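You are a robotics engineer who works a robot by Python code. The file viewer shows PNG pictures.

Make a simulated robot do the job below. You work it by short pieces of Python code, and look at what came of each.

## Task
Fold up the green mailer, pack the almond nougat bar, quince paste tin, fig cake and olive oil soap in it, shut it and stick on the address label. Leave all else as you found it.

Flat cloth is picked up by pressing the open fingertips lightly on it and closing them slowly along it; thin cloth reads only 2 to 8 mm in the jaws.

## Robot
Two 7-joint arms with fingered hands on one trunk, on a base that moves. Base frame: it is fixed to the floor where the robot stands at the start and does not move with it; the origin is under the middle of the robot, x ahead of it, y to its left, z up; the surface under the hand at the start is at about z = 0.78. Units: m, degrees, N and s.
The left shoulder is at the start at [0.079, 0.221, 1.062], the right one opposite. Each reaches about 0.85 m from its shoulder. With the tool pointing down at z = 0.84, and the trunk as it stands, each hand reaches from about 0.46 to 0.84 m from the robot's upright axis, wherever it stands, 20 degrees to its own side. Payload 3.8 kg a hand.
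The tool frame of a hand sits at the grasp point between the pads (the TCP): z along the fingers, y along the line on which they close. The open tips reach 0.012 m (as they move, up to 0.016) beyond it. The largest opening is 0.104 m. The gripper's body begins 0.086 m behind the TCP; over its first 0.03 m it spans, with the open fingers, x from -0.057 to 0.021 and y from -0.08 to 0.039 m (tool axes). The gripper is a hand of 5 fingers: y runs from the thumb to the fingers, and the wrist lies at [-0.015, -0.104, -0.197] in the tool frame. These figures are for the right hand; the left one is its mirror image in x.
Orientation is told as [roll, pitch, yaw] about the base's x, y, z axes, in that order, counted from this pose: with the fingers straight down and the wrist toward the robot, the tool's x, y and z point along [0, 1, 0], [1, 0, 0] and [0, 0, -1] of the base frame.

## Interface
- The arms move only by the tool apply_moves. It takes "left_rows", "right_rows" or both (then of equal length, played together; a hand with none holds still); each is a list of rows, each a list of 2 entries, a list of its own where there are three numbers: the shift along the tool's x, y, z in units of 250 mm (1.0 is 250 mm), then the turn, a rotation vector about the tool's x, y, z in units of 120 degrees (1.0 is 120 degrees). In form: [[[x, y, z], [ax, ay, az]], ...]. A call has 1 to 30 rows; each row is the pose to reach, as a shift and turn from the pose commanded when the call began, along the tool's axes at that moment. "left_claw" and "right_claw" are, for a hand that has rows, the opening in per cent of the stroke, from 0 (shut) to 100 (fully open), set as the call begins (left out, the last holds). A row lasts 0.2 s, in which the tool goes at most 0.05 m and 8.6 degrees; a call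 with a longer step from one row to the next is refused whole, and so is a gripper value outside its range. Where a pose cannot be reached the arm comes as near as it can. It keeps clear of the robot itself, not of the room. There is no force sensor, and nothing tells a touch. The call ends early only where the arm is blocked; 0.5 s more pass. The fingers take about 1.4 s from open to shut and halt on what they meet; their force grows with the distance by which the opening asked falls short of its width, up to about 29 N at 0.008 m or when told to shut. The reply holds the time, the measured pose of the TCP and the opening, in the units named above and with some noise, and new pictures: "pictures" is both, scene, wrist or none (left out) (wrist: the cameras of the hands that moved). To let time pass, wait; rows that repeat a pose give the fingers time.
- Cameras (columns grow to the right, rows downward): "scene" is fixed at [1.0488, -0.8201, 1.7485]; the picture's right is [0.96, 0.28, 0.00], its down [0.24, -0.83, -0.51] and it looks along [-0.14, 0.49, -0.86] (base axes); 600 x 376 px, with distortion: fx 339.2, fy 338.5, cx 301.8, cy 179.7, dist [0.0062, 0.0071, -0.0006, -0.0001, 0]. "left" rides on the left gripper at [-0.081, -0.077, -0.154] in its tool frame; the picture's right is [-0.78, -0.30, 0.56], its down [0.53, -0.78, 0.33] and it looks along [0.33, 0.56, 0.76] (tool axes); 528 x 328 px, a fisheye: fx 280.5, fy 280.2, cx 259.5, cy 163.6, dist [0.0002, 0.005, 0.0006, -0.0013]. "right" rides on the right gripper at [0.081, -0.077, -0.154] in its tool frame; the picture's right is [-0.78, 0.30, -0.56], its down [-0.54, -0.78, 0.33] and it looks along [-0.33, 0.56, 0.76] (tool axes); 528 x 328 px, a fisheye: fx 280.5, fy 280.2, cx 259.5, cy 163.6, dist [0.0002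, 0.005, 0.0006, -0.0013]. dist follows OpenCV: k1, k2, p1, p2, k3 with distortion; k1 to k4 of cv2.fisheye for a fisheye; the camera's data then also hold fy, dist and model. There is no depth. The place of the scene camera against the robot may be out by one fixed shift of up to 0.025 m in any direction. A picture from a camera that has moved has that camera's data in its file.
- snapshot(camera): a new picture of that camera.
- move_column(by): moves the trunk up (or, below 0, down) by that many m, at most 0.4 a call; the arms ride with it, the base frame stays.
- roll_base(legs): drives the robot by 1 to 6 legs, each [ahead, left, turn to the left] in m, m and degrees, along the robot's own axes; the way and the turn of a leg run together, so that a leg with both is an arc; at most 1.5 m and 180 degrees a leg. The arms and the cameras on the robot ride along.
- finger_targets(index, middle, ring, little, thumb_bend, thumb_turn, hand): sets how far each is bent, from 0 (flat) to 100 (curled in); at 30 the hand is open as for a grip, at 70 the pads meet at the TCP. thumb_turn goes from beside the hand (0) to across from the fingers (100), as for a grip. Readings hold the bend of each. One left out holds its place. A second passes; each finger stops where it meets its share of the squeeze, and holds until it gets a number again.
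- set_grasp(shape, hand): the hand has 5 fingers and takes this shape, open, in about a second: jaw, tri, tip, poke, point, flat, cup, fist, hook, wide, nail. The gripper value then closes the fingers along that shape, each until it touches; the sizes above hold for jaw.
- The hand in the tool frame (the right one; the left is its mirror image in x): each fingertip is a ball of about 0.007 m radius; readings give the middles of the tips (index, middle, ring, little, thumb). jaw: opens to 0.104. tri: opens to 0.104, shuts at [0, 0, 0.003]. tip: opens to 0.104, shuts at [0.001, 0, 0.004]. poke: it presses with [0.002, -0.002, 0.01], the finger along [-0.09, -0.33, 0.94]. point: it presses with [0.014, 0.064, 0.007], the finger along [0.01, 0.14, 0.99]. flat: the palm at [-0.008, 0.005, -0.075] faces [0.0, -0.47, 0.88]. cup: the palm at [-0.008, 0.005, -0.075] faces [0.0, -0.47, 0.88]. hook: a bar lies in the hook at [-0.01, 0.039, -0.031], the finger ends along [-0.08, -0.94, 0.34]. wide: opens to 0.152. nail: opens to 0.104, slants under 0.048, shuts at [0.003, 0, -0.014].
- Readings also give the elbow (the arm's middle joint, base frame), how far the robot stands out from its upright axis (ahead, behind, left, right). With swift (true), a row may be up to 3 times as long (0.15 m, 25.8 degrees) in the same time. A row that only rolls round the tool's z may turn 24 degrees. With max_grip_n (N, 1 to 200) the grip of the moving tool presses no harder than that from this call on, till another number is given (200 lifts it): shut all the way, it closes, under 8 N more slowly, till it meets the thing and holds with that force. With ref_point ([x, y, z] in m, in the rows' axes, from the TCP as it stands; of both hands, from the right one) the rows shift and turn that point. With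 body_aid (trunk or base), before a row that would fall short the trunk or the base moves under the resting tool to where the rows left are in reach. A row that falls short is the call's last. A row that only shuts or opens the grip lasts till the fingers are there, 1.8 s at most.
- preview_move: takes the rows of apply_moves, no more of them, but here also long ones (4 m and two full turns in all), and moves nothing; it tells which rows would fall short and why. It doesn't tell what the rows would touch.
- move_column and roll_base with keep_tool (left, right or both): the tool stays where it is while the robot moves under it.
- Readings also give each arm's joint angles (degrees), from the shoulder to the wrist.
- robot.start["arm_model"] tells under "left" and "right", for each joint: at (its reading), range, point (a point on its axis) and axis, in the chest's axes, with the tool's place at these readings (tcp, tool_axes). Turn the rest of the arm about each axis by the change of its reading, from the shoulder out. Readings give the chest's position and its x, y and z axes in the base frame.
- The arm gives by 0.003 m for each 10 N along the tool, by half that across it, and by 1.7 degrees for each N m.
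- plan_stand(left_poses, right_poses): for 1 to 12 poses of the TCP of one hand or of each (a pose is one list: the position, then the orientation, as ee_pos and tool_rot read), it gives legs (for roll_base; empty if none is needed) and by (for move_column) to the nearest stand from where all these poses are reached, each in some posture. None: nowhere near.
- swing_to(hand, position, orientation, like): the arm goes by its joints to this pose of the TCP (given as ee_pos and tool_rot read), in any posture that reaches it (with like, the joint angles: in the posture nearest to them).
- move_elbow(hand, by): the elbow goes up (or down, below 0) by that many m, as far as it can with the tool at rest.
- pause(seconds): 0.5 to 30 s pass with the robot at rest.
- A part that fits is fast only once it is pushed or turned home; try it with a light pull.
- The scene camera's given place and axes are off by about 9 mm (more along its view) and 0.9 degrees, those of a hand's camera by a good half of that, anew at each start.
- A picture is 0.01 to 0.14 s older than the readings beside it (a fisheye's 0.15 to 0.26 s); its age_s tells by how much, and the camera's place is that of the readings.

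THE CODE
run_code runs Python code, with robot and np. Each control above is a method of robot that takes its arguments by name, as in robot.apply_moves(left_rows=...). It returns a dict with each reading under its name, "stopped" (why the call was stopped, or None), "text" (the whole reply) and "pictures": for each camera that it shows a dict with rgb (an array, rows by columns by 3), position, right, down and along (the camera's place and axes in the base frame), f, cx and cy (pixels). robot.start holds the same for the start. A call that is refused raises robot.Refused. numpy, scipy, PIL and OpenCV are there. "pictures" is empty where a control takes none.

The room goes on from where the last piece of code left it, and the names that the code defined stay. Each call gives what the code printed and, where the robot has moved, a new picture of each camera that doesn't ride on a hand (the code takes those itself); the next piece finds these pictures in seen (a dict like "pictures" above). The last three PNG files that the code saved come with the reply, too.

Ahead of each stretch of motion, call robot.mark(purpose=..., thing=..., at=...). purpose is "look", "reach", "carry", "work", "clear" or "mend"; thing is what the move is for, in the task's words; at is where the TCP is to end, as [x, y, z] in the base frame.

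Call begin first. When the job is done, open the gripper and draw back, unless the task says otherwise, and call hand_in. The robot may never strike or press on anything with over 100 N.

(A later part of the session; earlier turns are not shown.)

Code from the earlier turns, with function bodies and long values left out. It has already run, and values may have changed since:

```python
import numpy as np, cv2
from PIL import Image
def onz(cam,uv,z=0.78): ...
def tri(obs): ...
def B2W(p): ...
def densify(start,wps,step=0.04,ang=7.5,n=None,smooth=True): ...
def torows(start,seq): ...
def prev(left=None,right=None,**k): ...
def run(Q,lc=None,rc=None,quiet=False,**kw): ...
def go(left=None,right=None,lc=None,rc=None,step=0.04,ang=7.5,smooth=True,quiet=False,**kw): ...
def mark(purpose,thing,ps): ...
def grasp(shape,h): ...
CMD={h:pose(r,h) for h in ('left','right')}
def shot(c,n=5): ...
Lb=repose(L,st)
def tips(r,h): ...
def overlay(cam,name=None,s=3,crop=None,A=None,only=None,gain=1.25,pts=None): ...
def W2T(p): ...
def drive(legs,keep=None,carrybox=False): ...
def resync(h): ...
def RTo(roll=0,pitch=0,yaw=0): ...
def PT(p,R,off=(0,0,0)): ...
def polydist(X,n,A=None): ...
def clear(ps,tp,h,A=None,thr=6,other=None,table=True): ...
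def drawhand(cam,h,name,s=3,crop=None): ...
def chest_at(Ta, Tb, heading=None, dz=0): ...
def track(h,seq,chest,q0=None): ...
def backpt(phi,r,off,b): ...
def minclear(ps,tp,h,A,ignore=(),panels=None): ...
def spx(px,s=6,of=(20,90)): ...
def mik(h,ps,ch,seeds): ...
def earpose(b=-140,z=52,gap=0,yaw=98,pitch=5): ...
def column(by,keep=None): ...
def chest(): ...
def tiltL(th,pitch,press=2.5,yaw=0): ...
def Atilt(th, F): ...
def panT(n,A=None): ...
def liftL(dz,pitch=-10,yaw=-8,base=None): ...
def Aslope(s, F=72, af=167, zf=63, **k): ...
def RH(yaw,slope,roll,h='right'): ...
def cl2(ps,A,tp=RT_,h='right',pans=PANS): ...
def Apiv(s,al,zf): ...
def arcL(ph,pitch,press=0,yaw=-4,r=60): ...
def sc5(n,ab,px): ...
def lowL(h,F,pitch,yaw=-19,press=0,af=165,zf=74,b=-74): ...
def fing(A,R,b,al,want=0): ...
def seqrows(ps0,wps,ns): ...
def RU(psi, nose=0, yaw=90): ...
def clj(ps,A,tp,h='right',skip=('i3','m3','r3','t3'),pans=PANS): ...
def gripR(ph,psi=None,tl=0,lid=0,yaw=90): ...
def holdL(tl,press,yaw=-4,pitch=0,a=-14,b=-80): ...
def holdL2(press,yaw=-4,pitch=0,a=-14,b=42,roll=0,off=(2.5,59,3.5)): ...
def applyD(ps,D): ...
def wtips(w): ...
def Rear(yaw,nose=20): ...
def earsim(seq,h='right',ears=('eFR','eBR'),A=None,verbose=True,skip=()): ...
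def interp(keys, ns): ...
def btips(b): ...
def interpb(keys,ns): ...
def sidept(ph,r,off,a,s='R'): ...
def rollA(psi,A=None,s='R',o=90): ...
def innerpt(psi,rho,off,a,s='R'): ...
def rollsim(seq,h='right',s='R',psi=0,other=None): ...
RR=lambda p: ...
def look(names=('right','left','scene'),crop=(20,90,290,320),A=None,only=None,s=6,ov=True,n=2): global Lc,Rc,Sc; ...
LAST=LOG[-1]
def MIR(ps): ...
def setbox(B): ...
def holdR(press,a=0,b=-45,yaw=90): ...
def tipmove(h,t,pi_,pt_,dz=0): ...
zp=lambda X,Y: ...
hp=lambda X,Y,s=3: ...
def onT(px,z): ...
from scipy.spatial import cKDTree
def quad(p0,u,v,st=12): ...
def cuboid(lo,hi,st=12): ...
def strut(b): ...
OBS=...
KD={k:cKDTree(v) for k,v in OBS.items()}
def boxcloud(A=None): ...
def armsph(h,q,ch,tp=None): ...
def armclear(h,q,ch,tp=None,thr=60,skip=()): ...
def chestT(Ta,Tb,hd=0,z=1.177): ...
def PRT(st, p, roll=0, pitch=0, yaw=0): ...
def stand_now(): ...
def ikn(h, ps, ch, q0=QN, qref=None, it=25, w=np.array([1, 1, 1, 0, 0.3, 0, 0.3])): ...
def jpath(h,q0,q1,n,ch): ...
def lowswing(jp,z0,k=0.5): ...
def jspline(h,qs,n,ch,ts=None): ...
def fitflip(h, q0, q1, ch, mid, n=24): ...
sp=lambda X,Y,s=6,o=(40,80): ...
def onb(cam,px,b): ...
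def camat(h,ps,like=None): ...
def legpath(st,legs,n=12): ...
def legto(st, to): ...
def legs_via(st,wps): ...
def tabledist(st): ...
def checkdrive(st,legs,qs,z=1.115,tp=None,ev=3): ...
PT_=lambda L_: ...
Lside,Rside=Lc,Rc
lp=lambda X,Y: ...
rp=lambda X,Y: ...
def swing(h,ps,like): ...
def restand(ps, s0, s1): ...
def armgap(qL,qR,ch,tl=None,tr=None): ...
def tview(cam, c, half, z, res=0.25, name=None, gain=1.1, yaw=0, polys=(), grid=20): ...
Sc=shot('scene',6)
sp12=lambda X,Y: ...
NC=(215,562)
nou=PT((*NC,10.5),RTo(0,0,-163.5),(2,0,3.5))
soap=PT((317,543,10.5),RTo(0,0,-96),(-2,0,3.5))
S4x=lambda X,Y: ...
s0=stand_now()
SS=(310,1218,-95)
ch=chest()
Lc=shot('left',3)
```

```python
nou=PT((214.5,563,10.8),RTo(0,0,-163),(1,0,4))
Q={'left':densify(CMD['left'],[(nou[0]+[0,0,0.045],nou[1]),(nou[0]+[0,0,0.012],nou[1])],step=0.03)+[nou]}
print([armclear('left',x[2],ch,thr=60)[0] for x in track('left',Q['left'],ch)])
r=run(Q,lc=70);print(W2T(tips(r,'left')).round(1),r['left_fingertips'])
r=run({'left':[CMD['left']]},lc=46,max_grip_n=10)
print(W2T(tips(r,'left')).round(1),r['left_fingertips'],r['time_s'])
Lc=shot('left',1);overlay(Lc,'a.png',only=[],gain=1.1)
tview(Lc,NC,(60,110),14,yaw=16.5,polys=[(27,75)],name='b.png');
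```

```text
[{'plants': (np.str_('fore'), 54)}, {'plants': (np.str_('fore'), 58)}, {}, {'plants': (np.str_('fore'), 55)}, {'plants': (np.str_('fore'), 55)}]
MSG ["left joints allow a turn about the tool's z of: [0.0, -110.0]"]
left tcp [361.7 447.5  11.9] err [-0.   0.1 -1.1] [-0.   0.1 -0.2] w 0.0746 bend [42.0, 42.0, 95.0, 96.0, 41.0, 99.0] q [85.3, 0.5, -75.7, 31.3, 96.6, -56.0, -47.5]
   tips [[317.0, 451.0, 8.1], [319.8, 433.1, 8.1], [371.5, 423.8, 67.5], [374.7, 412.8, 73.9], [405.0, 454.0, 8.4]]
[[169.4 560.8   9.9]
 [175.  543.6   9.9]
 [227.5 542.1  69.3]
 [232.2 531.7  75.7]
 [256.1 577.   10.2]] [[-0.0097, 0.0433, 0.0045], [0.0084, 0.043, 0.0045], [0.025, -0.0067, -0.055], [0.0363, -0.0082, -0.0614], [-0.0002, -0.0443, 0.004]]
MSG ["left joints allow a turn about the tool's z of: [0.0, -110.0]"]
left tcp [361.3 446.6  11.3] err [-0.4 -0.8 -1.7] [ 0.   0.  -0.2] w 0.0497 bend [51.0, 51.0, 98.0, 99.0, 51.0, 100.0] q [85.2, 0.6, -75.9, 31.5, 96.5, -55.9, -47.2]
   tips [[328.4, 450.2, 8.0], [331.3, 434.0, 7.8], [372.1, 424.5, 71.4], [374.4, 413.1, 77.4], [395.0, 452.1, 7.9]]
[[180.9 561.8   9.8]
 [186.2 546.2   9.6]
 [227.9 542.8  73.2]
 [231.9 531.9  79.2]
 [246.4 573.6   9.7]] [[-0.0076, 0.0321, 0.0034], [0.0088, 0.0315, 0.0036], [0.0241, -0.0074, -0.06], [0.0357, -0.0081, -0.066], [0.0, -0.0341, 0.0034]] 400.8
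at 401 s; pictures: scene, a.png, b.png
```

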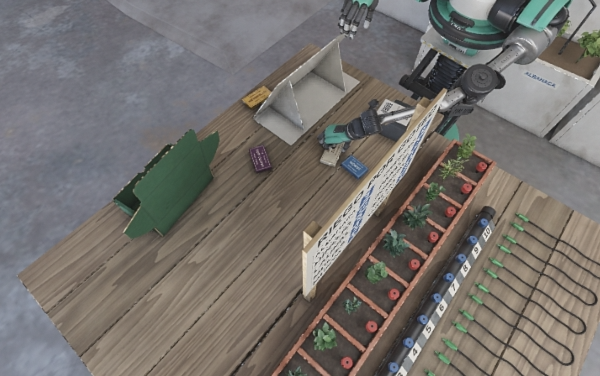

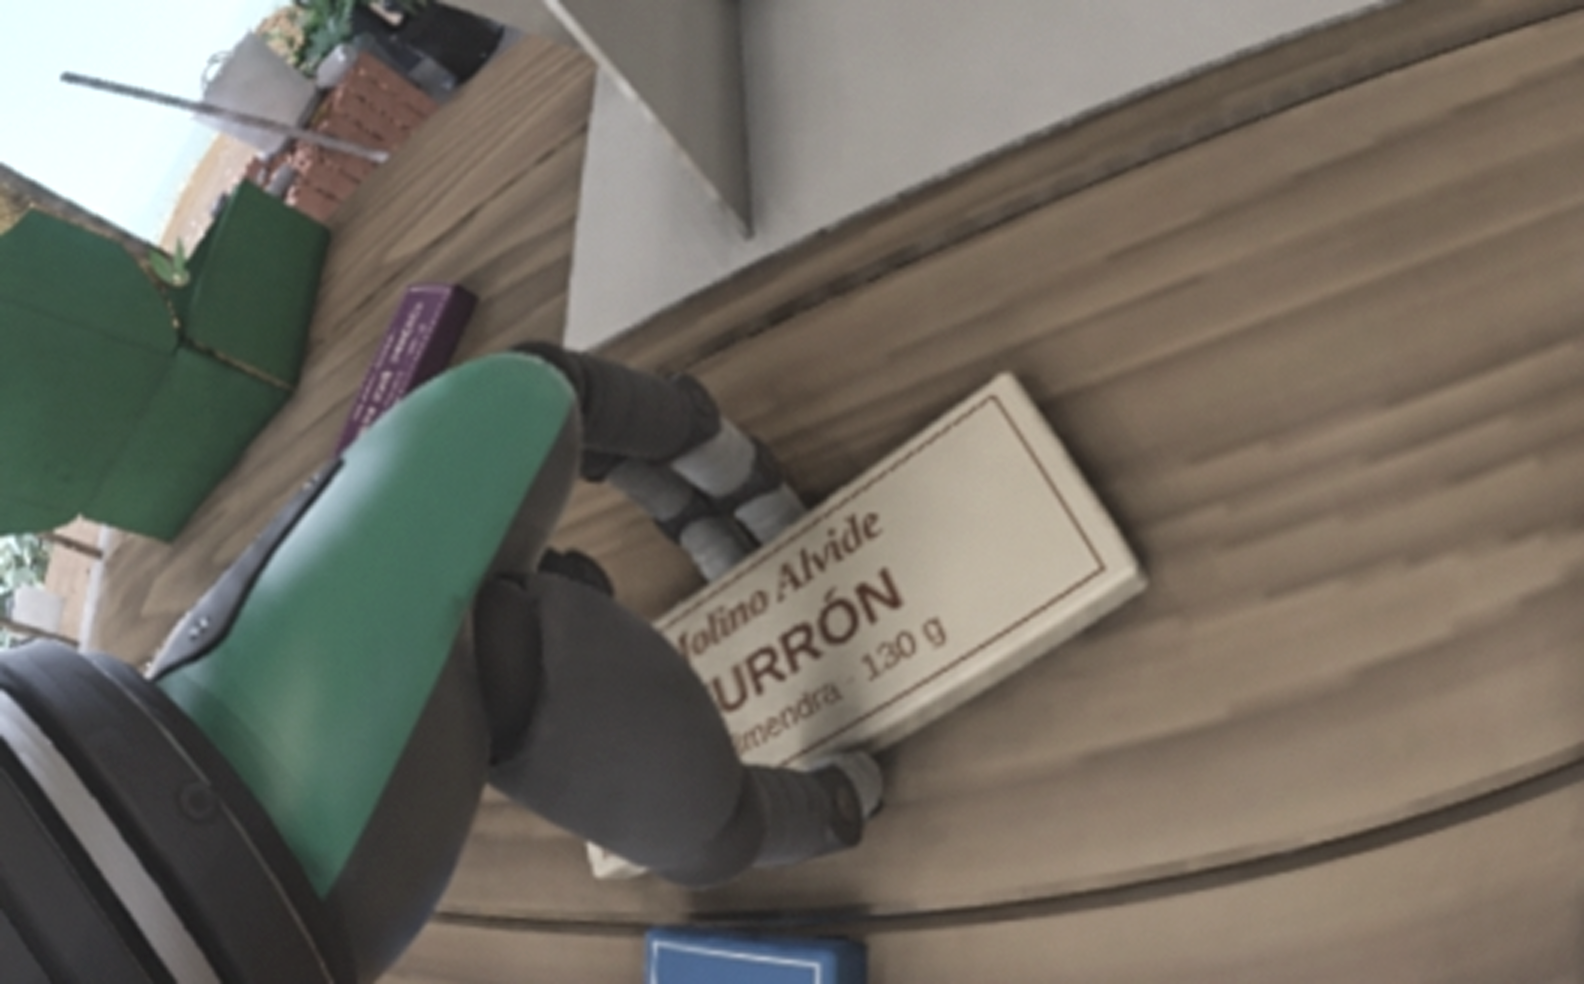

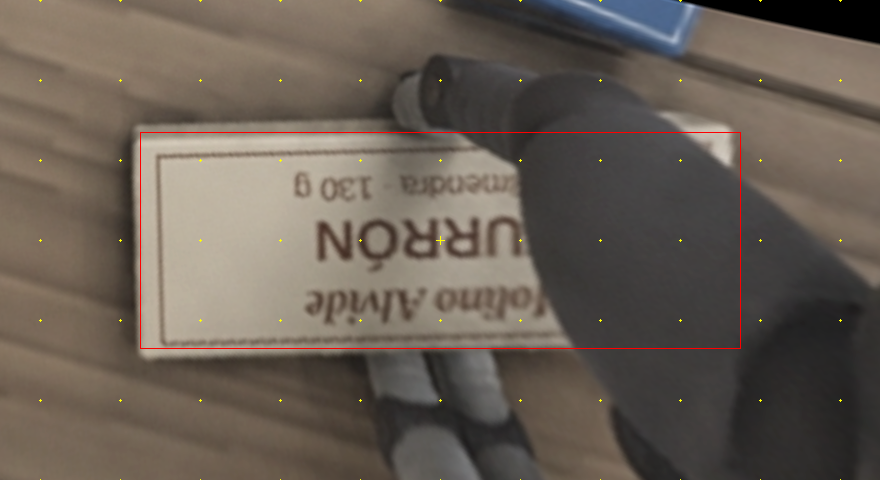

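```python
TRI=np.array([[9,43,4.5],[-8.4,43,4.5],[-25,-6.7,-55],[-36.3,-8.2,-61.4],[0,-44,4]])
def tritips(hw):
    t=TRI.copy();t[:2,1]=hw;t[4,1]=-hw;return t
s0=stand_now();ch=chest()
waitL=PRT(s0,(470,170,300),0,-5,-60)
up=lambda ps,d:(ps[0]+[0,0,d/1000],ps[1])
seqL=[up(CMD['left'],8),up(CMD['left'],25)]+densify(up(CMD['left'],25),[up(CMD['left'],70),PT((300,620,200),RTo(0,-3,-160)),waitL])
mark('carry','almond nougat bar',waitL)
t=track('left',seqL,ch);print([(armclear('left',x[2],ch,tritips(33))[0],armgap(x[2],LAST['right_joint angles'],ch,tritips(33),wtips(47))[2]) for x in t],t[-1])
r=run({'left':seqL},lc=42,max_grip_n=10)
Lc=shot('left',2);overlay(Lc,'a.png',only=[],gain=1.1)
soap=PT((317,543,10.8),RTo(0,0,-96),(-1,0,4))
seqR=densify(CMD['right'],[PT((250,620,230),RTo(0,-4,-93)),up(soap,70)])
t=track('right',seqR+[soap],ch);print([(armclear('right',x[2],ch,tritips(45))[0],armgap(LAST['left_joint angles'],x[2],ch,tritips(33),tritips(47))[2]) for x in t],t[-1])
print(robot.preview_move(right_rows=torows(CMD['right'],seqR+[soap]))['text'])
```

```text
[({'plants': (np.str_('fore'), 57)}, 182), ({'plants': (np.str_('fore'), 53)}, 174), ({}, 142), ({}, 131), ({}, 143), ({}, 163), ({}, 162), ({}, 164), ({}, 165), ({}, 177), ({}, 201), ({}, 224), ({}, 244)] (0, 0, [100, 67, -62, 112, 110, -74, -12])
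MSG ["left joints allow a turn about the tool's z of: [150.0, -200.0]"]
left tcp [620.7 592.3 296.1] err [ 1.3  3.1 -2.1] [0.1 0.1 0.1] w 0.0488 bend [51.0, 52.0, 100.0, 100.0, 50.0, 100.0] q [101.5, 68.2, -63.8, 113.5, 110.2, -73.1, -11.5]
   tips [[588.1, 592.7, 295.7], [592.6, 575.7, 295.8], [638.5, 572.1, 361.4], [642.1, 561.0, 365.3], [653.0, 602.2, 290.1]]
[({}, 202), ({}, 160), ({'stand': (np.str_('fore'), 41)}, 124), ({'stand': (np.str_('fore'), 23)}, 92), ({'stand': (np.str_('fore'), 6)}, 67), ({'stand': (np.str_('fore'), -11)}, 42), ({'stand': (np.str_('fore'), -28)}, 36), ({'stand': (np.str_('upper'), -48)}, 38), ({'stand': (np.str_('upper'), -36)}, 65), ({'stand': (np.str_('upper'), -5)}, 61), ({'stand': (np.str_('upper'), 11)}, 96)] (0, 0, [80, -2, -73, 49, 33, -66, 56])
every row is in reach
right fingertips at the last pose, as now bent (base frame): [[1.014, -0.198, 0.789], [0.999, -0.19, 0.79], [0.984, -0.183, 0.793], [0.973, -0.173, 0.806], [1.055, -0.113, 0.79]]
at 404 s; pictures: scene, a.png
```

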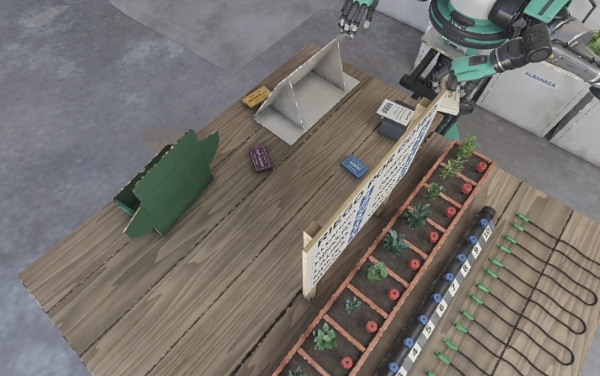

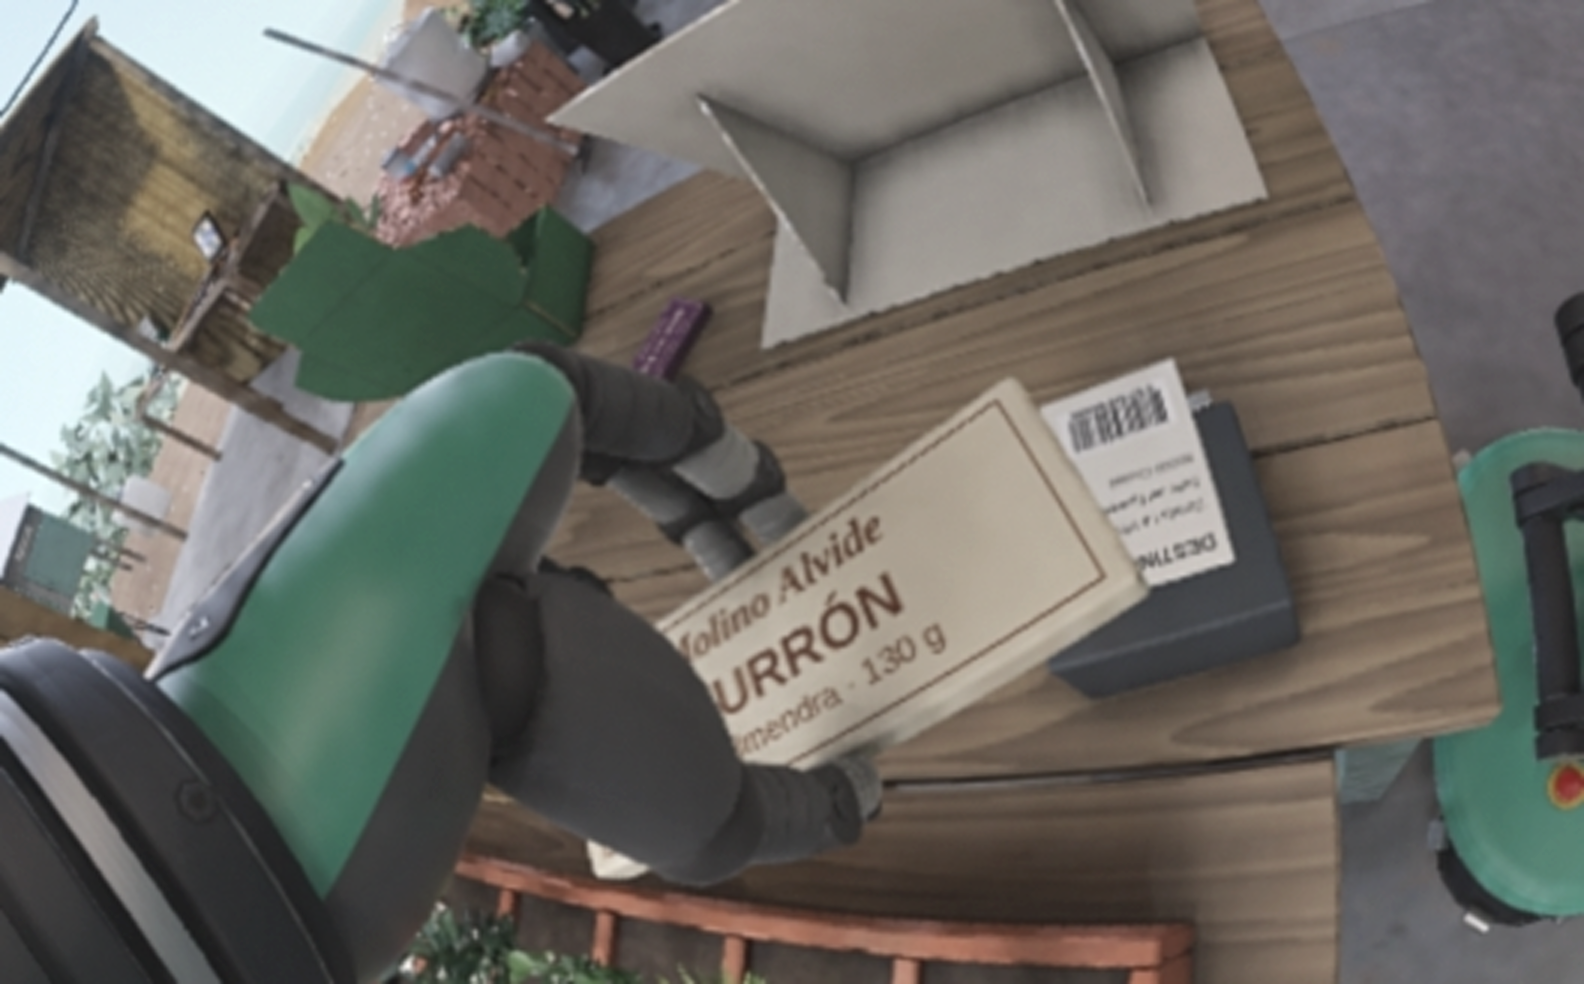

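```python
s0=stand_now()
for st in [(440,1255,-93),(470,1255,-95),(480,1260,-92),(500,1260,-96)]:
    ch_=chestT(*st,z=1.115);p0=restand(CMD['right'],s0,st);l0=restand(CMD['left'],s0,st)
    sq=densify(p0,[(soap[0]+(p0[0]-soap[0])*[0.3,0.3,0.55],RTo(0,-3,-93)),up(soap,70)])+[soap]
    t=track('right',sq,ch_);cl=[armclear('right',x[2],ch_,tritips(45),thr=150) for x in t]
    print(st,W2T(p0[0]).round(0),[min([v[1] for k,v in c[0].items() if k!='table']+[150]) for c in cl],cl[-1],t[-1],min(armgap(LAST['left_joint angles'],x[2],ch_,tritips(33),tritips(47))[2] for x in t),armclear('left',LAST['left_joint angles'],ch_,tritips(33),thr=120))
```

```text
(440, 1255, -93) [266. 771. 336.] [57, 40, 26, 15, 10, 9, 15, 28, 47, 66] ({'stand': (np.str_('upper'), 66), 'sign': (np.str_('i1'), 133), 'disp': (np.str_('fore'), 95), 'plants': (np.str_('cam'), 103), 'table': (np.str_('palm'), 87)}, [157, 936, 223]) (0, 0, [77, 14, -65, 56, 35, -63, 45]) 133 ({'plants': (np.str_('t3'), 91)}, [912, 1034, 343])
(470, 1255, -95) [279. 778. 336.] [70, 55, 44, 34, 30, 30, 37, 49, 68, 86] ({'stand': (np.str_('upper'), 86), 'sign': (np.str_('i1'), 134), 'disp': (np.str_('fore'), 91), 'plants': (np.str_('cam'), 103), 'table': (np.str_('palm'), 80)}, [176, 946, 223]) (0, 0, [77, 14, -65, 54, 37, -61, 42]) 142 ({'plants': (np.str_('t3'), 92)}, [934, 1017, 343])
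(480, 1260, -92) [314. 774. 336.] [55, 47, 38, 32, 30, 32, 40, 50, 66, 85] ({'stand': (np.str_('upper'), 85), 'sign': (np.str_('i1'), 138), 'disp': (np.str_('fore'), 86), 'plants': (np.str_('cam'), 106), 'table': (np.str_('palm'), 75)}, [173, 946, 217]) (0, 0, [75, 20, -63, 58, 37, -62, 42]) 170 ({'plants': (np.str_('m3'), 96)}, [955, 1047, 343])
(500, 1260, -96) [300. 786. 336.] [81, 70, 61, 55, 52, 53, 61, 72, 94, 87] ({'stand': (np.str_('upper'), 107), 'sign': (np.str_('i1'), 143), 'disp': (np.str_('fore'), 87), 'plants': (np.str_('cam'), 110), 'table': (np.str_('palm'), 74)}, [196, 957, 224]) (0, 0, [77, 15, -64, 51, 39, -59, 37]) 151 ({'plants': (np.str_('i3'), 96)}, [959, 1014, 343])
at 404 s; pictures: none, as the robot has not moved
```

```python
mark('reach','olive oil soap',soap)
r=drive([legto(s0,(500,1262,-97))]);print(stand_now());resync('right');ch=chest()
p0=CMD['right']
sq=densify(p0,[(soap[0]+(p0[0]-soap[0])*[0.3,0.3,0.55],RTo(0,-3,-93)),up(soap,60)])
t=track('right',sq+[soap],ch);cl=[armclear('right',x[2],ch,tritips(45),thr=150) for x in t];mc=[min([v[1] for k,v in c[0].items() if k!='table']+[150]) for c in cl];print(mc,t[-1])
pv=robot.preview_move(right_rows=torows(CMD['right'],sq+[soap]))['text'];print(pv)
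assert min(mc)>35 and 'every row' in pv
grasp('tri','right')
r=run({'right':sq},rc=72)
Rc=shot('right',3);overlay(Rc,'a.png',only=[],gain=1.1)
tview(Rc,(317,543),(50,70),14,res=0.15,yaw=-96,polys=[(26,39)],name='b.png');print(r['right_elbow'],W2T(r['right_elbow']))
```

```text
base [   1.4835    0.4303 -120.4   ] T [ 504. 1258.    2.] None
left tcp [785.4 599.5 295.2] err [-1.3  7.5 -3. ] [0.2 0.  0.1] w 0.0488 bend [51.0, 52.0, 100.0, 100.0, 51.0, 100.0] q [101.5, 68.2, -63.8, 113.3, 110.3, -73.2, -11.5]
   tips [[753.8, 600.5, 295.2], [757.7, 583.3, 295.2], [802.0, 577.0, 360.8], [806.7, 567.0, 364.7], [819.0, 609.0, 290.2]]
right tcp [470.4 660.7 333.7] err [-3.6  2.6 -0.6] [0.  0.  0.1] w 0.0784 bend [39.0, 40.0, 39.0, 42.0, 40.0, 99.0] q [87.8, 49.5, -40.9, 125.0, 61.5, -100.3, 49.9]
   tips [[470.4, 614.3, 339.9], [454.8, 616.4, 340.7], [438.5, 618.1, 344.6], [424.0, 625.5, 356.4], [477.9, 707.4, 321.4]]
(np.float64(503.9664401435897), np.float64(1258.2057968428685), -97.30000000000001)
[95, 82, 70, 63, 59, 58, 62, 69, 82, 101, 93] (0, 0, [78, 12, -64, 48, 39, -58, 36])
every row is in reach
right fingertips at the last pose, as now bent (base frame): [[1.013, -0.198, 0.789], [0.999, -0.19, 0.79], [0.984, -0.183, 0.793], [0.972, -0.173, 0.806], [1.054, -0.112, 0.79]]
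right tri [32.0, 30.0, 92.0, 93.0, 30.0, 97.0] [[9.0, 56.2, 4.0], [-9.1, 59.1, 3.0], [-24.7, -7.3, -49.8], [-36.8, -9.1, -56.6], [0.2, -58.7, 2.7]] 0.1028
MSG ["right joints allow a turn about the tool's z of: [40.0, -50.0]"]
right tcp [462.7 412.7  75.5] err [1.5 1.6 2.5] [-0.1  0.   0.1] w 0.0771 bend [41.0, 41.0, 95.0, 96.0, 40.0, 99.0] q [81.5, 14.0, -60.8, 54.2, 40.1, -66.3, 35.1]
   tips [[459.9, 369.1, 71.9], [443.1, 371.2, 73.7], [440.7, 426.5, 130.6], [428.8, 429.5, 137.5], [474.3, 456.6, 73.4]]
[1.0773, 0.273, 1.0265] [192.04957637 954.15053855 248.        ]
at 410 s; pictures: scene, a.png, b.png
```

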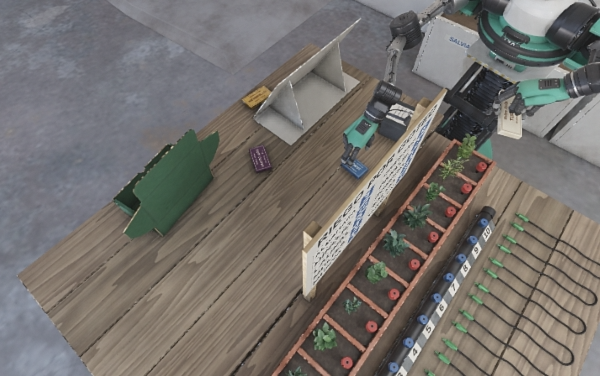

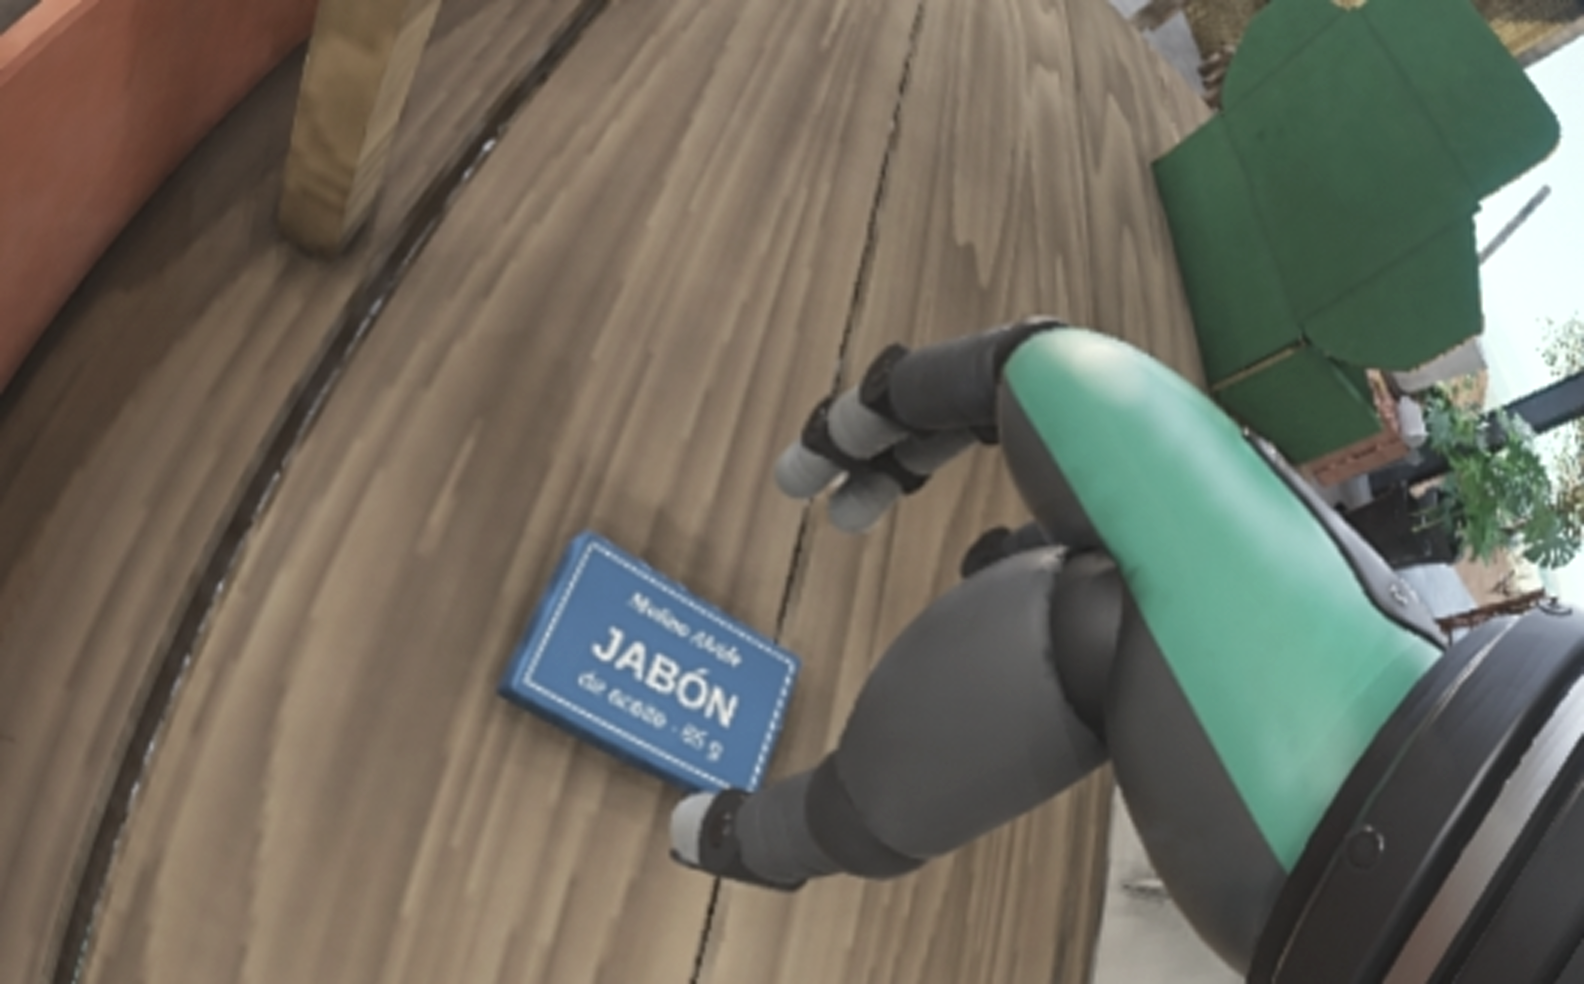

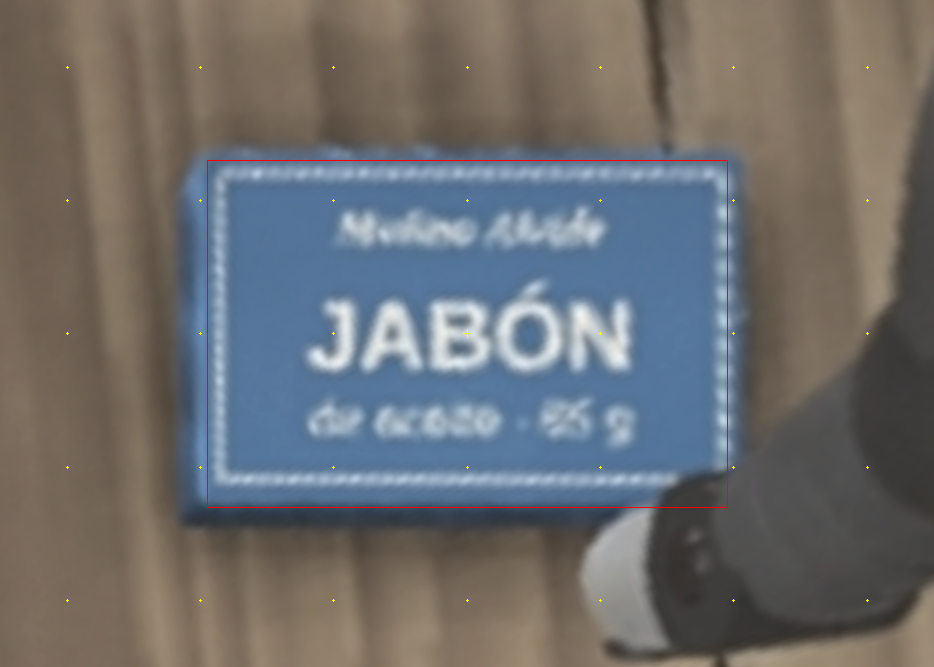

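```python
resync('right')
soap=PT((316.5,542.5,10.3),RTo(0,0,-96),(-0.5,0,4))
r=run({'right':seqrows(CMD['right'],[up(soap,10),soap],[2,1])});print(W2T(tips(r,'right')).round(1))
r=run({'right':[CMD['right']]},rc=41,max_grip_n=10)
print(W2T(tips(r,'right')).round(1),r['right_fingertips'],r['time_s'])
Rc=shot('right',1);overlay(Rc,'a.png',only=[],gain=1.1)
s0=stand_now();ch=chest()
waitR=PRT(s0,(490,-150,335),0,-10,5)
seqR=[up(CMD['right'],8),up(CMD['right'],25)]+densify(up(CMD['right'],25),[up(CMD['right'],70),(soap[0]+(waitR[0]-soap[0])*[0.3,0.3,0.55],RTo(0,-3,-94)),waitR])
t=track('right',seqR,ch);print([min([v[1] for k,v in armclear('right',x[2],ch,tritips(33),thr=150)[0].items() if k!='table']+[150]) for x in t],t[-1])
```

```text
MSG ["right joints allow a turn about the tool's z of: [40.0, -40.0]"]
right tcp [459.5 409.3  10.8] err [-0.6 -1.5 -1.7] [-0.2 -0.   0.1] w 0.0771 bend [41.0, 41.0, 95.0, 96.0, 40.0, 99.0] q [77.9, 11.5, -63.7, 47.0, 39.2, -57.6, 35.1]
   tips [[456.8, 365.7, 7.2], [440.0, 367.9, 9.1], [437.6, 423.2, 65.8], [425.6, 426.3, 72.7], [471.1, 453.2, 8.6]]
[[320.4 497.4   9. ]
 [303.5 497.   10.9]
 [292.8 551.4  67.6]
 [280.6 552.6  74.5]
 [321.5 586.   10.4]]
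MSG ["right joints allow a turn about the tool's z of: [40.0, -40.0]"]
right tcp [459.8 409.8  10.7] err [-0.4 -1.  -1.8] [-0.2 -0.   0.1] w 0.0463 bend [53.0, 54.0, 99.0, 100.0, 52.0, 100.0] q [77.8, 11.6, -63.7, 47.3, 39.1, -57.7, 35.2]
   tips [[460.5, 379.4, 7.7], [443.9, 384.4, 7.2], [437.5, 423.6, 71.9], [427.4, 427.2, 77.8], [468.6, 442.9, 7.7]]
[[322.1 511.5   9.5]
 [304.9 514.    9. ]
 [292.7 551.8  73.7]
 [282.2 553.8  79.6]
 [320.6 575.5   9.5]] [[0.0079, 0.0295, 0.0035], [-0.0094, 0.0288, 0.004], [-0.0253, -0.0074, -0.0608], [-0.036, -0.0083, -0.0668], [-0.0001, -0.034, 0.0033]] 412.5
[99, 108, 99, 89, 73, 61, 57, 58, 61, 67, 77, 85, 97] (0, 0, [89, 47, -42, 123, 60, -104, 52])
at 412 s; pictures: scene, a.png
```

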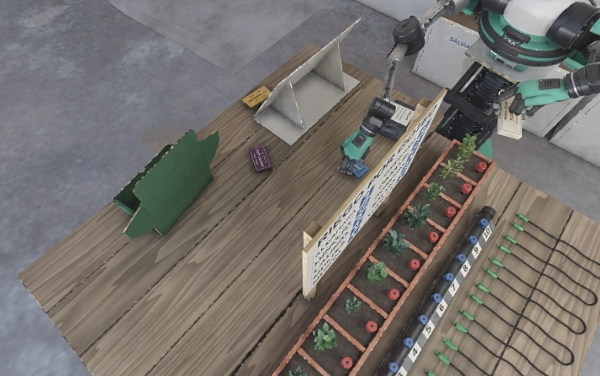

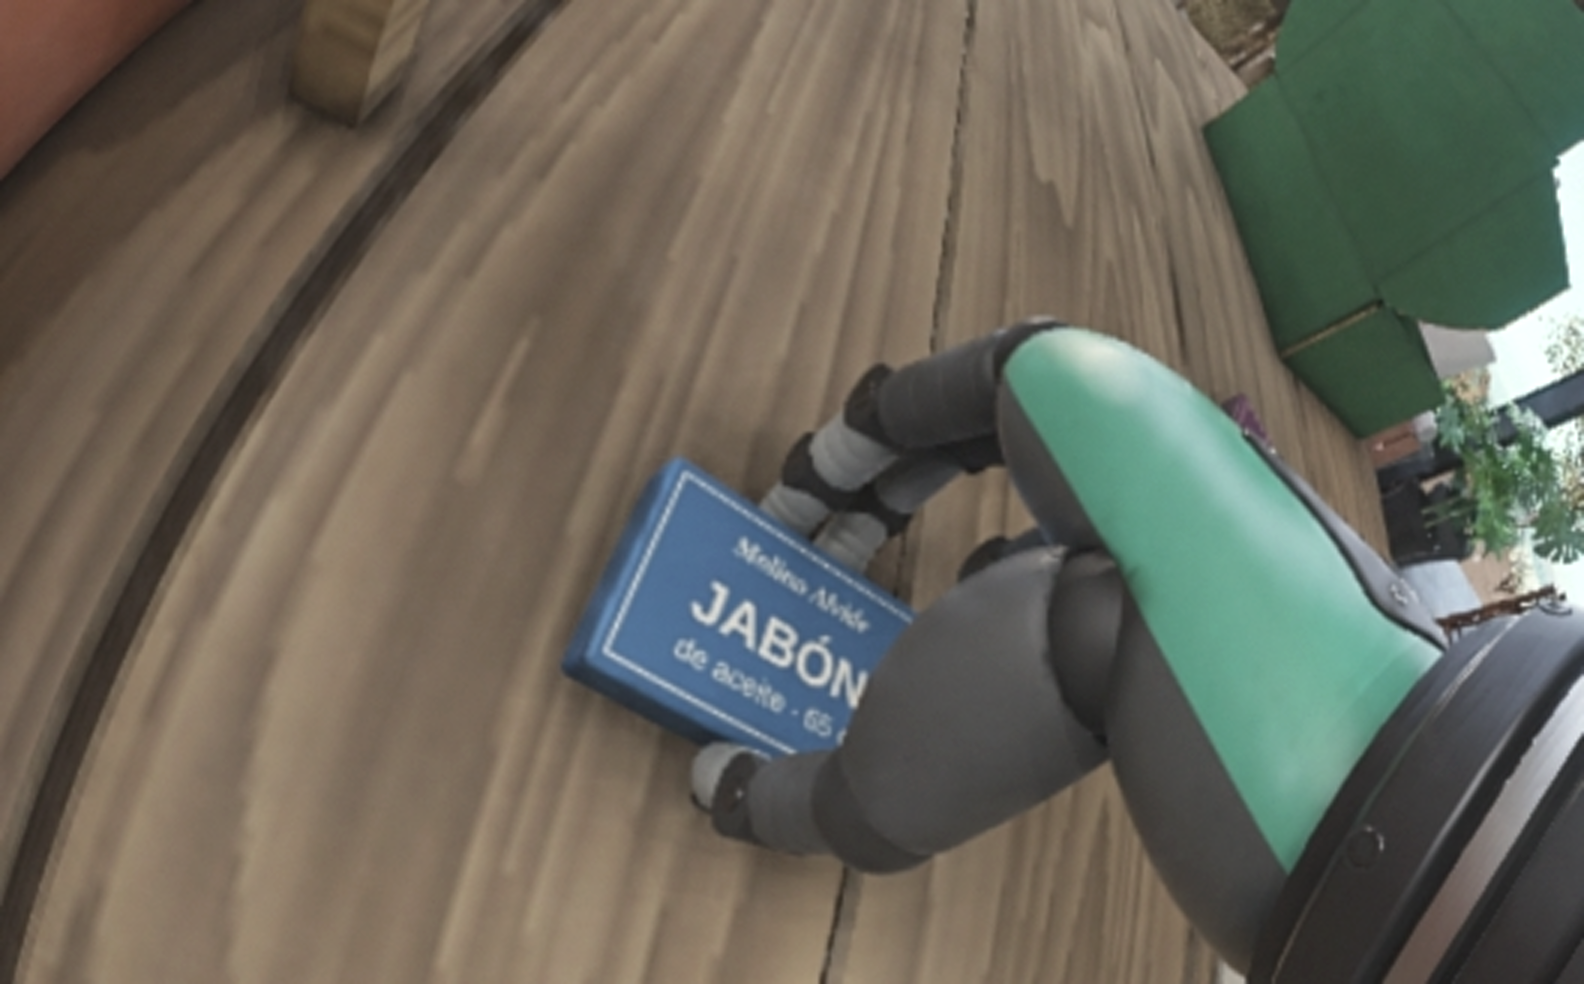

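```python
mark('carry','olive oil soap',waitR)
resync('left')
waitL=PRT(s0,(480,175,340),0,-10,-15)
sL=densify(CMD['left'],[waitL],n=len(seqR))
print(track('left',sL,ch)[-1])
r=run({'right':seqR,'left':sL},rc=37,max_grip_n=10)
qs={h:LAST[h+'_joint angles'] for h in ('left','right')}
legs=legs_via(stand_now(),[(400,1400,-94),(0,1420,-90),(-640,830,0)]);print(legs)
checkdrive(stand_now(),legs+[legto((-640,830,0),(-575,-7,8.6))],qs,tp=tritips(33),ev=2)
Lc=shot('left',1);Rc=shot('right',1);overlay(Lc,'a.png',2,only=[],gain=1.1);overlay(Rc,'b.png',2,only=[],gain=1.1)
```

```text
(0, 0, [112, 67, -66, 124, 80, -81, 44])
MSG ["left joints allow a turn about the tool's z of: [190.0, -150.0]", "right joints allow a turn about the tool's z of: [140.0, -200.0]"]
right tcp [471.8 660.4 332.3] err [-1.5  0.  -0.9] [-0.1  0.  -0.1] w 0.0457 bend [53.0, 54.0, 100.0, 100.0, 52.0, 100.0] q [89.0, 47.3, -42.2, 123.4, 60.4, -103.9, 52.4]
   tips [[474.9, 631.4, 334.6], [457.0, 634.2, 333.8], [449.5, 681.2, 395.8], [438.2, 685.3, 400.2], [479.3, 692.8, 323.7]]
left tcp [790.  581.8 338.4] err [1.3 0.7 0.2] [-0.2  0.3 -0.1] w 0.0494 bend [52.0, 52.0, 100.0, 100.0, 50.0, 100.0] q [109.8, 66.8, -64.3, 124.4, 80.2, -81.4, 43.6]
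   tips [[766.1, 560.0, 340.1], [782.0, 551.6, 339.2], [819.9, 582.3, 401.7], [830.5, 578.8, 405.4], [806.4, 610.4, 329.3]]
[[-0.1309, -0.1173, 3.3], [-0.006, -0.4005, 4.0], [-0.0393, -0.966, 90.0]]
[ 487. 1282.  -97.] (81, 289) [{}, {}]
[ 470. 1306.  -96.] (105, 265) [{}, {}]
[ 453. 1330.  -96.] (129, 241) [{}, {}]
[ 436. 1353.  -95.] (153, 217) [{}, {}]
[ 418. 1377.  -95.] (176, 194) [{}, {}]
[ 400. 1400.  -94.] (200, 170) [{}, {}]
[ 333. 1405.  -93.] (205, 165) [{}, {}]
[ 267. 1410.  -93.] (210, 161) [{}, {'stand': (np.str_('m3'), 69)}]
[ 200. 1413.  -92.] (214, 157) [{}, {'stand': (np.str_('i3'), 61)}]
[ 134. 1416.  -91.] (216, 154) [{}, {'stand': (np.str_('i3'), 89)}]
[  67. 1419.  -91.] (219, 152) [{}, {}]
[   0. 1420.  -90.] (220, 151) [{}, {}]
[-160. 1405.  -75.] (200, 168) [{}, {}]
[-311. 1350.  -60.] (158, 234) [{}, {}]
[-442. 1257.  -45.] (135, 341) [{}, {}]
[-545. 1134.  -30.] (133, 480) [{}, {}]
[-612.  988.  -15.] (154, 637) [{}, {}]
[-640.  830.    0.] (181, 800) [{}, {}]
[-638.  690.    1.] (179, 941) [{}, {}]
[-632.  550.    3.] (174, 1081) [{}, {}]
[-623.  410.    4.] (164, 1220) [{}, {}]
[-611.  271.    6.] (151, 1360) [{}, {'box': (np.str_('m2'), 83)}]
[-594.  132.    7.] (134, 1499) [{}, {'box': (np.str_('m2'), 82)}]
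[-575.   -7.    9.] (114, 1639) [{}, {}]
at 416 s; pictures: scene, a.png, b.png
```

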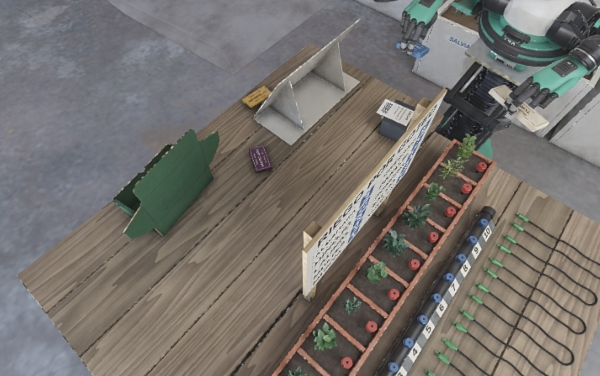

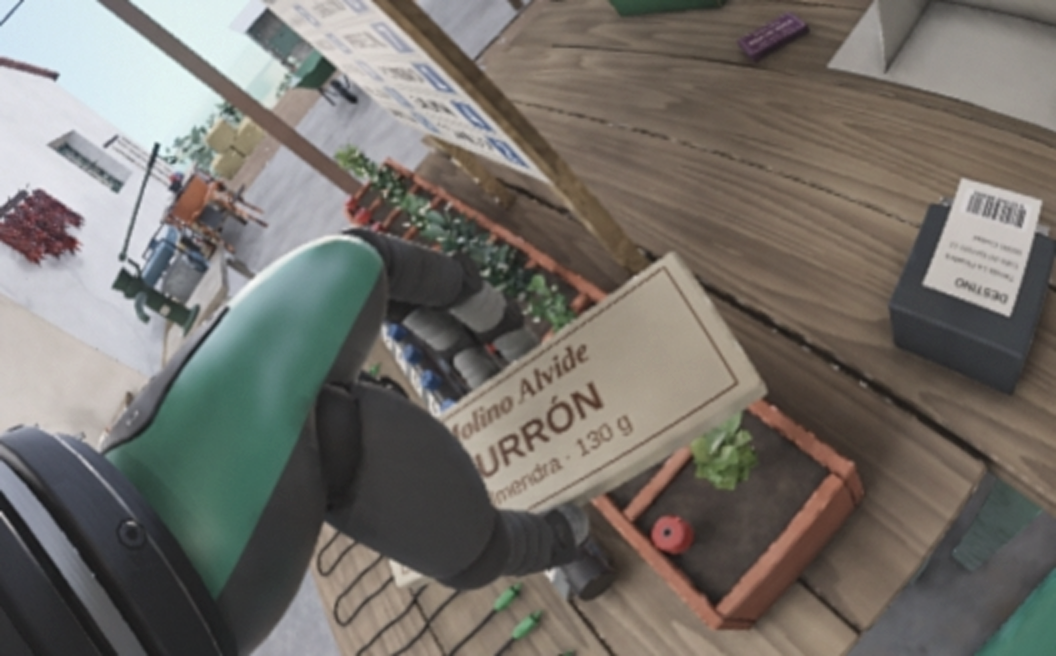

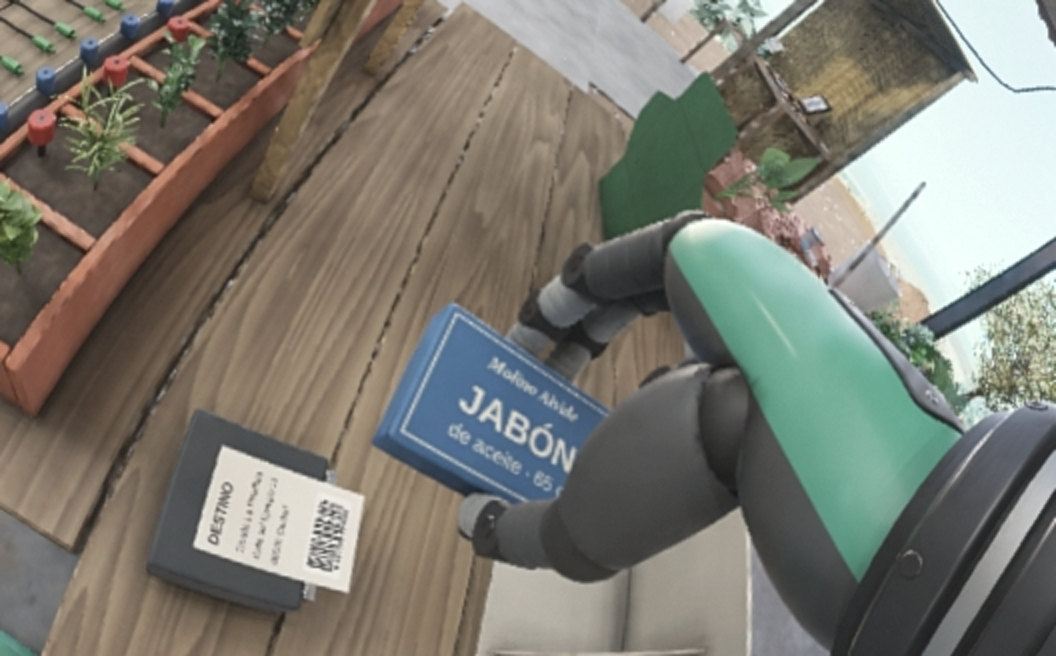

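```python
Llab=shot('left',6);Rlab=shot('right',6)
mark('carry','almond nougat bar and olive oil soap',B2W(np.array([0.02,0,0.012])))
r=drive(legs)
s0=stand_now();legs=[legto(s0,(-575,20,8.6))];print(legs)
checkdrive(s0,legs,qs,tp=tritips(33),ev=2)
```

```text
base [  0.2632   0.5023 -24.6   ] T [-647.  846.    2.] None
left tcp [ 57.3 947.5 336.8] err [ 1.7  4.8 -1.4] [ 0.1  0.2 -0.4] w 0.0483 bend [51.0, 52.0, 100.0, 100.0, 51.0, 100.0] q [110.0, 66.5, -64.3, 124.1, 80.2, -81.9, 43.4]
   tips [[81.9, 925.7, 339.3], [90.2, 941.6, 338.5], [54.8, 976.7, 401.3], [57.2, 987.6, 405.1], [27.8, 960.9, 328.9]]
right tcp [  9.8 623.1 332.8] err [ 1.2  2.1 -0.4] [ 0.1 -0.  -0.5] w 0.0456 bend [53.0, 54.0, 100.0, 100.0, 52.0, 100.0] q [89.0, 47.2, -42.2, 123.4, 60.4, -103.9, 52.5]
   tips [[39.0, 629.0, 334.6], [37.7, 611.2, 334.3], [-8.2, 598.8, 395.9], [-11.1, 587.2, 400.3], [-21.8, 626.4, 324.4]]
[[0.0205, -0.8296, 10.1]]
[-645.  707.    0.] (186, 923) [{}, {}]
[-639.  569.    2.] (180, 1062) [{}, {}]
[-629.  431.    4.] (170, 1199) [{}, {}]
[-615.  294.    5.] (155, 1337) [{}, {'box': (np.str_('m2'), 89)}]
[-597.  157.    7.] (137, 1475) [{}, {'box': (np.str_('m2'), 82)}]
[-575.   20.    9.] (114, 1612) [{}, {'box': (np.str_('m2'), 84)}]
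at 426 s; pictures: scene
```

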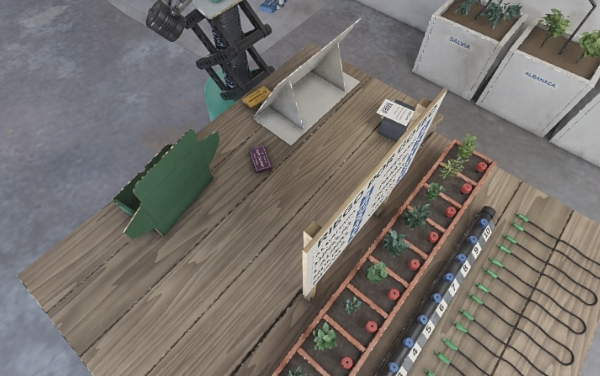

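```python
Lq=shot('left',3);Rq=shot('right',3)
r=drive(legs);print(stand_now());resync('left');resync('right')
look(('right','left'),only=['base','iL','iR','F','lid','dL','dR','tuck'],n=3)
Image.fromarray(np.vstack([tview(c,(-159,559),(50,80),14,res=0.2,yaw=-7,polys=[(28.5,54.5)]) for c in (Lb,Rq)])).save('c.png')
```

```text
base [ -0.0073  -0.2685 -16.7   ] T [-593.   31.    2.] None
left tcp [-28.7 199.4 337.7] err [ 1.2  2.4 -0.5] [ 0.1 -0.  -0.3] w 0.0485 bend [51.0, 52.0, 100.0, 100.0, 51.0, 100.0] q [110.0, 66.5, -64.3, 124.1, 80.2, -81.9, 43.4]
   tips [[-1.4, 182.4, 339.9], [4.5, 199.3, 339.1], [-35.6, 229.0, 401.9], [-34.7, 240.1, 405.6], [-60.8, 209.5, 329.5]]
right tcp [ -30.7 -127.2  332.3] err [ 1.6  0.9 -0.9] [ 0.1 -0.1 -0.3] w 0.0453 bend [53.0, 54.0, 100.0, 100.0, 52.0, 100.0] q [89.0, 47.3, -42.2, 123.4, 60.4, -103.9, 52.5]
   tips [[-2.5, -117.2, 334.5], [-1.2, -135.0, 334.1], [-45.0, -153.7, 395.6], [-46.3, -165.6, 400.1], [-62.5, -127.6, 323.0]]
(np.float64(-593.1382709810881), np.float64(30.538361081848755), 6.400000000000002)
at 430 s; pictures: scene, a.png, b.png, c.png
```

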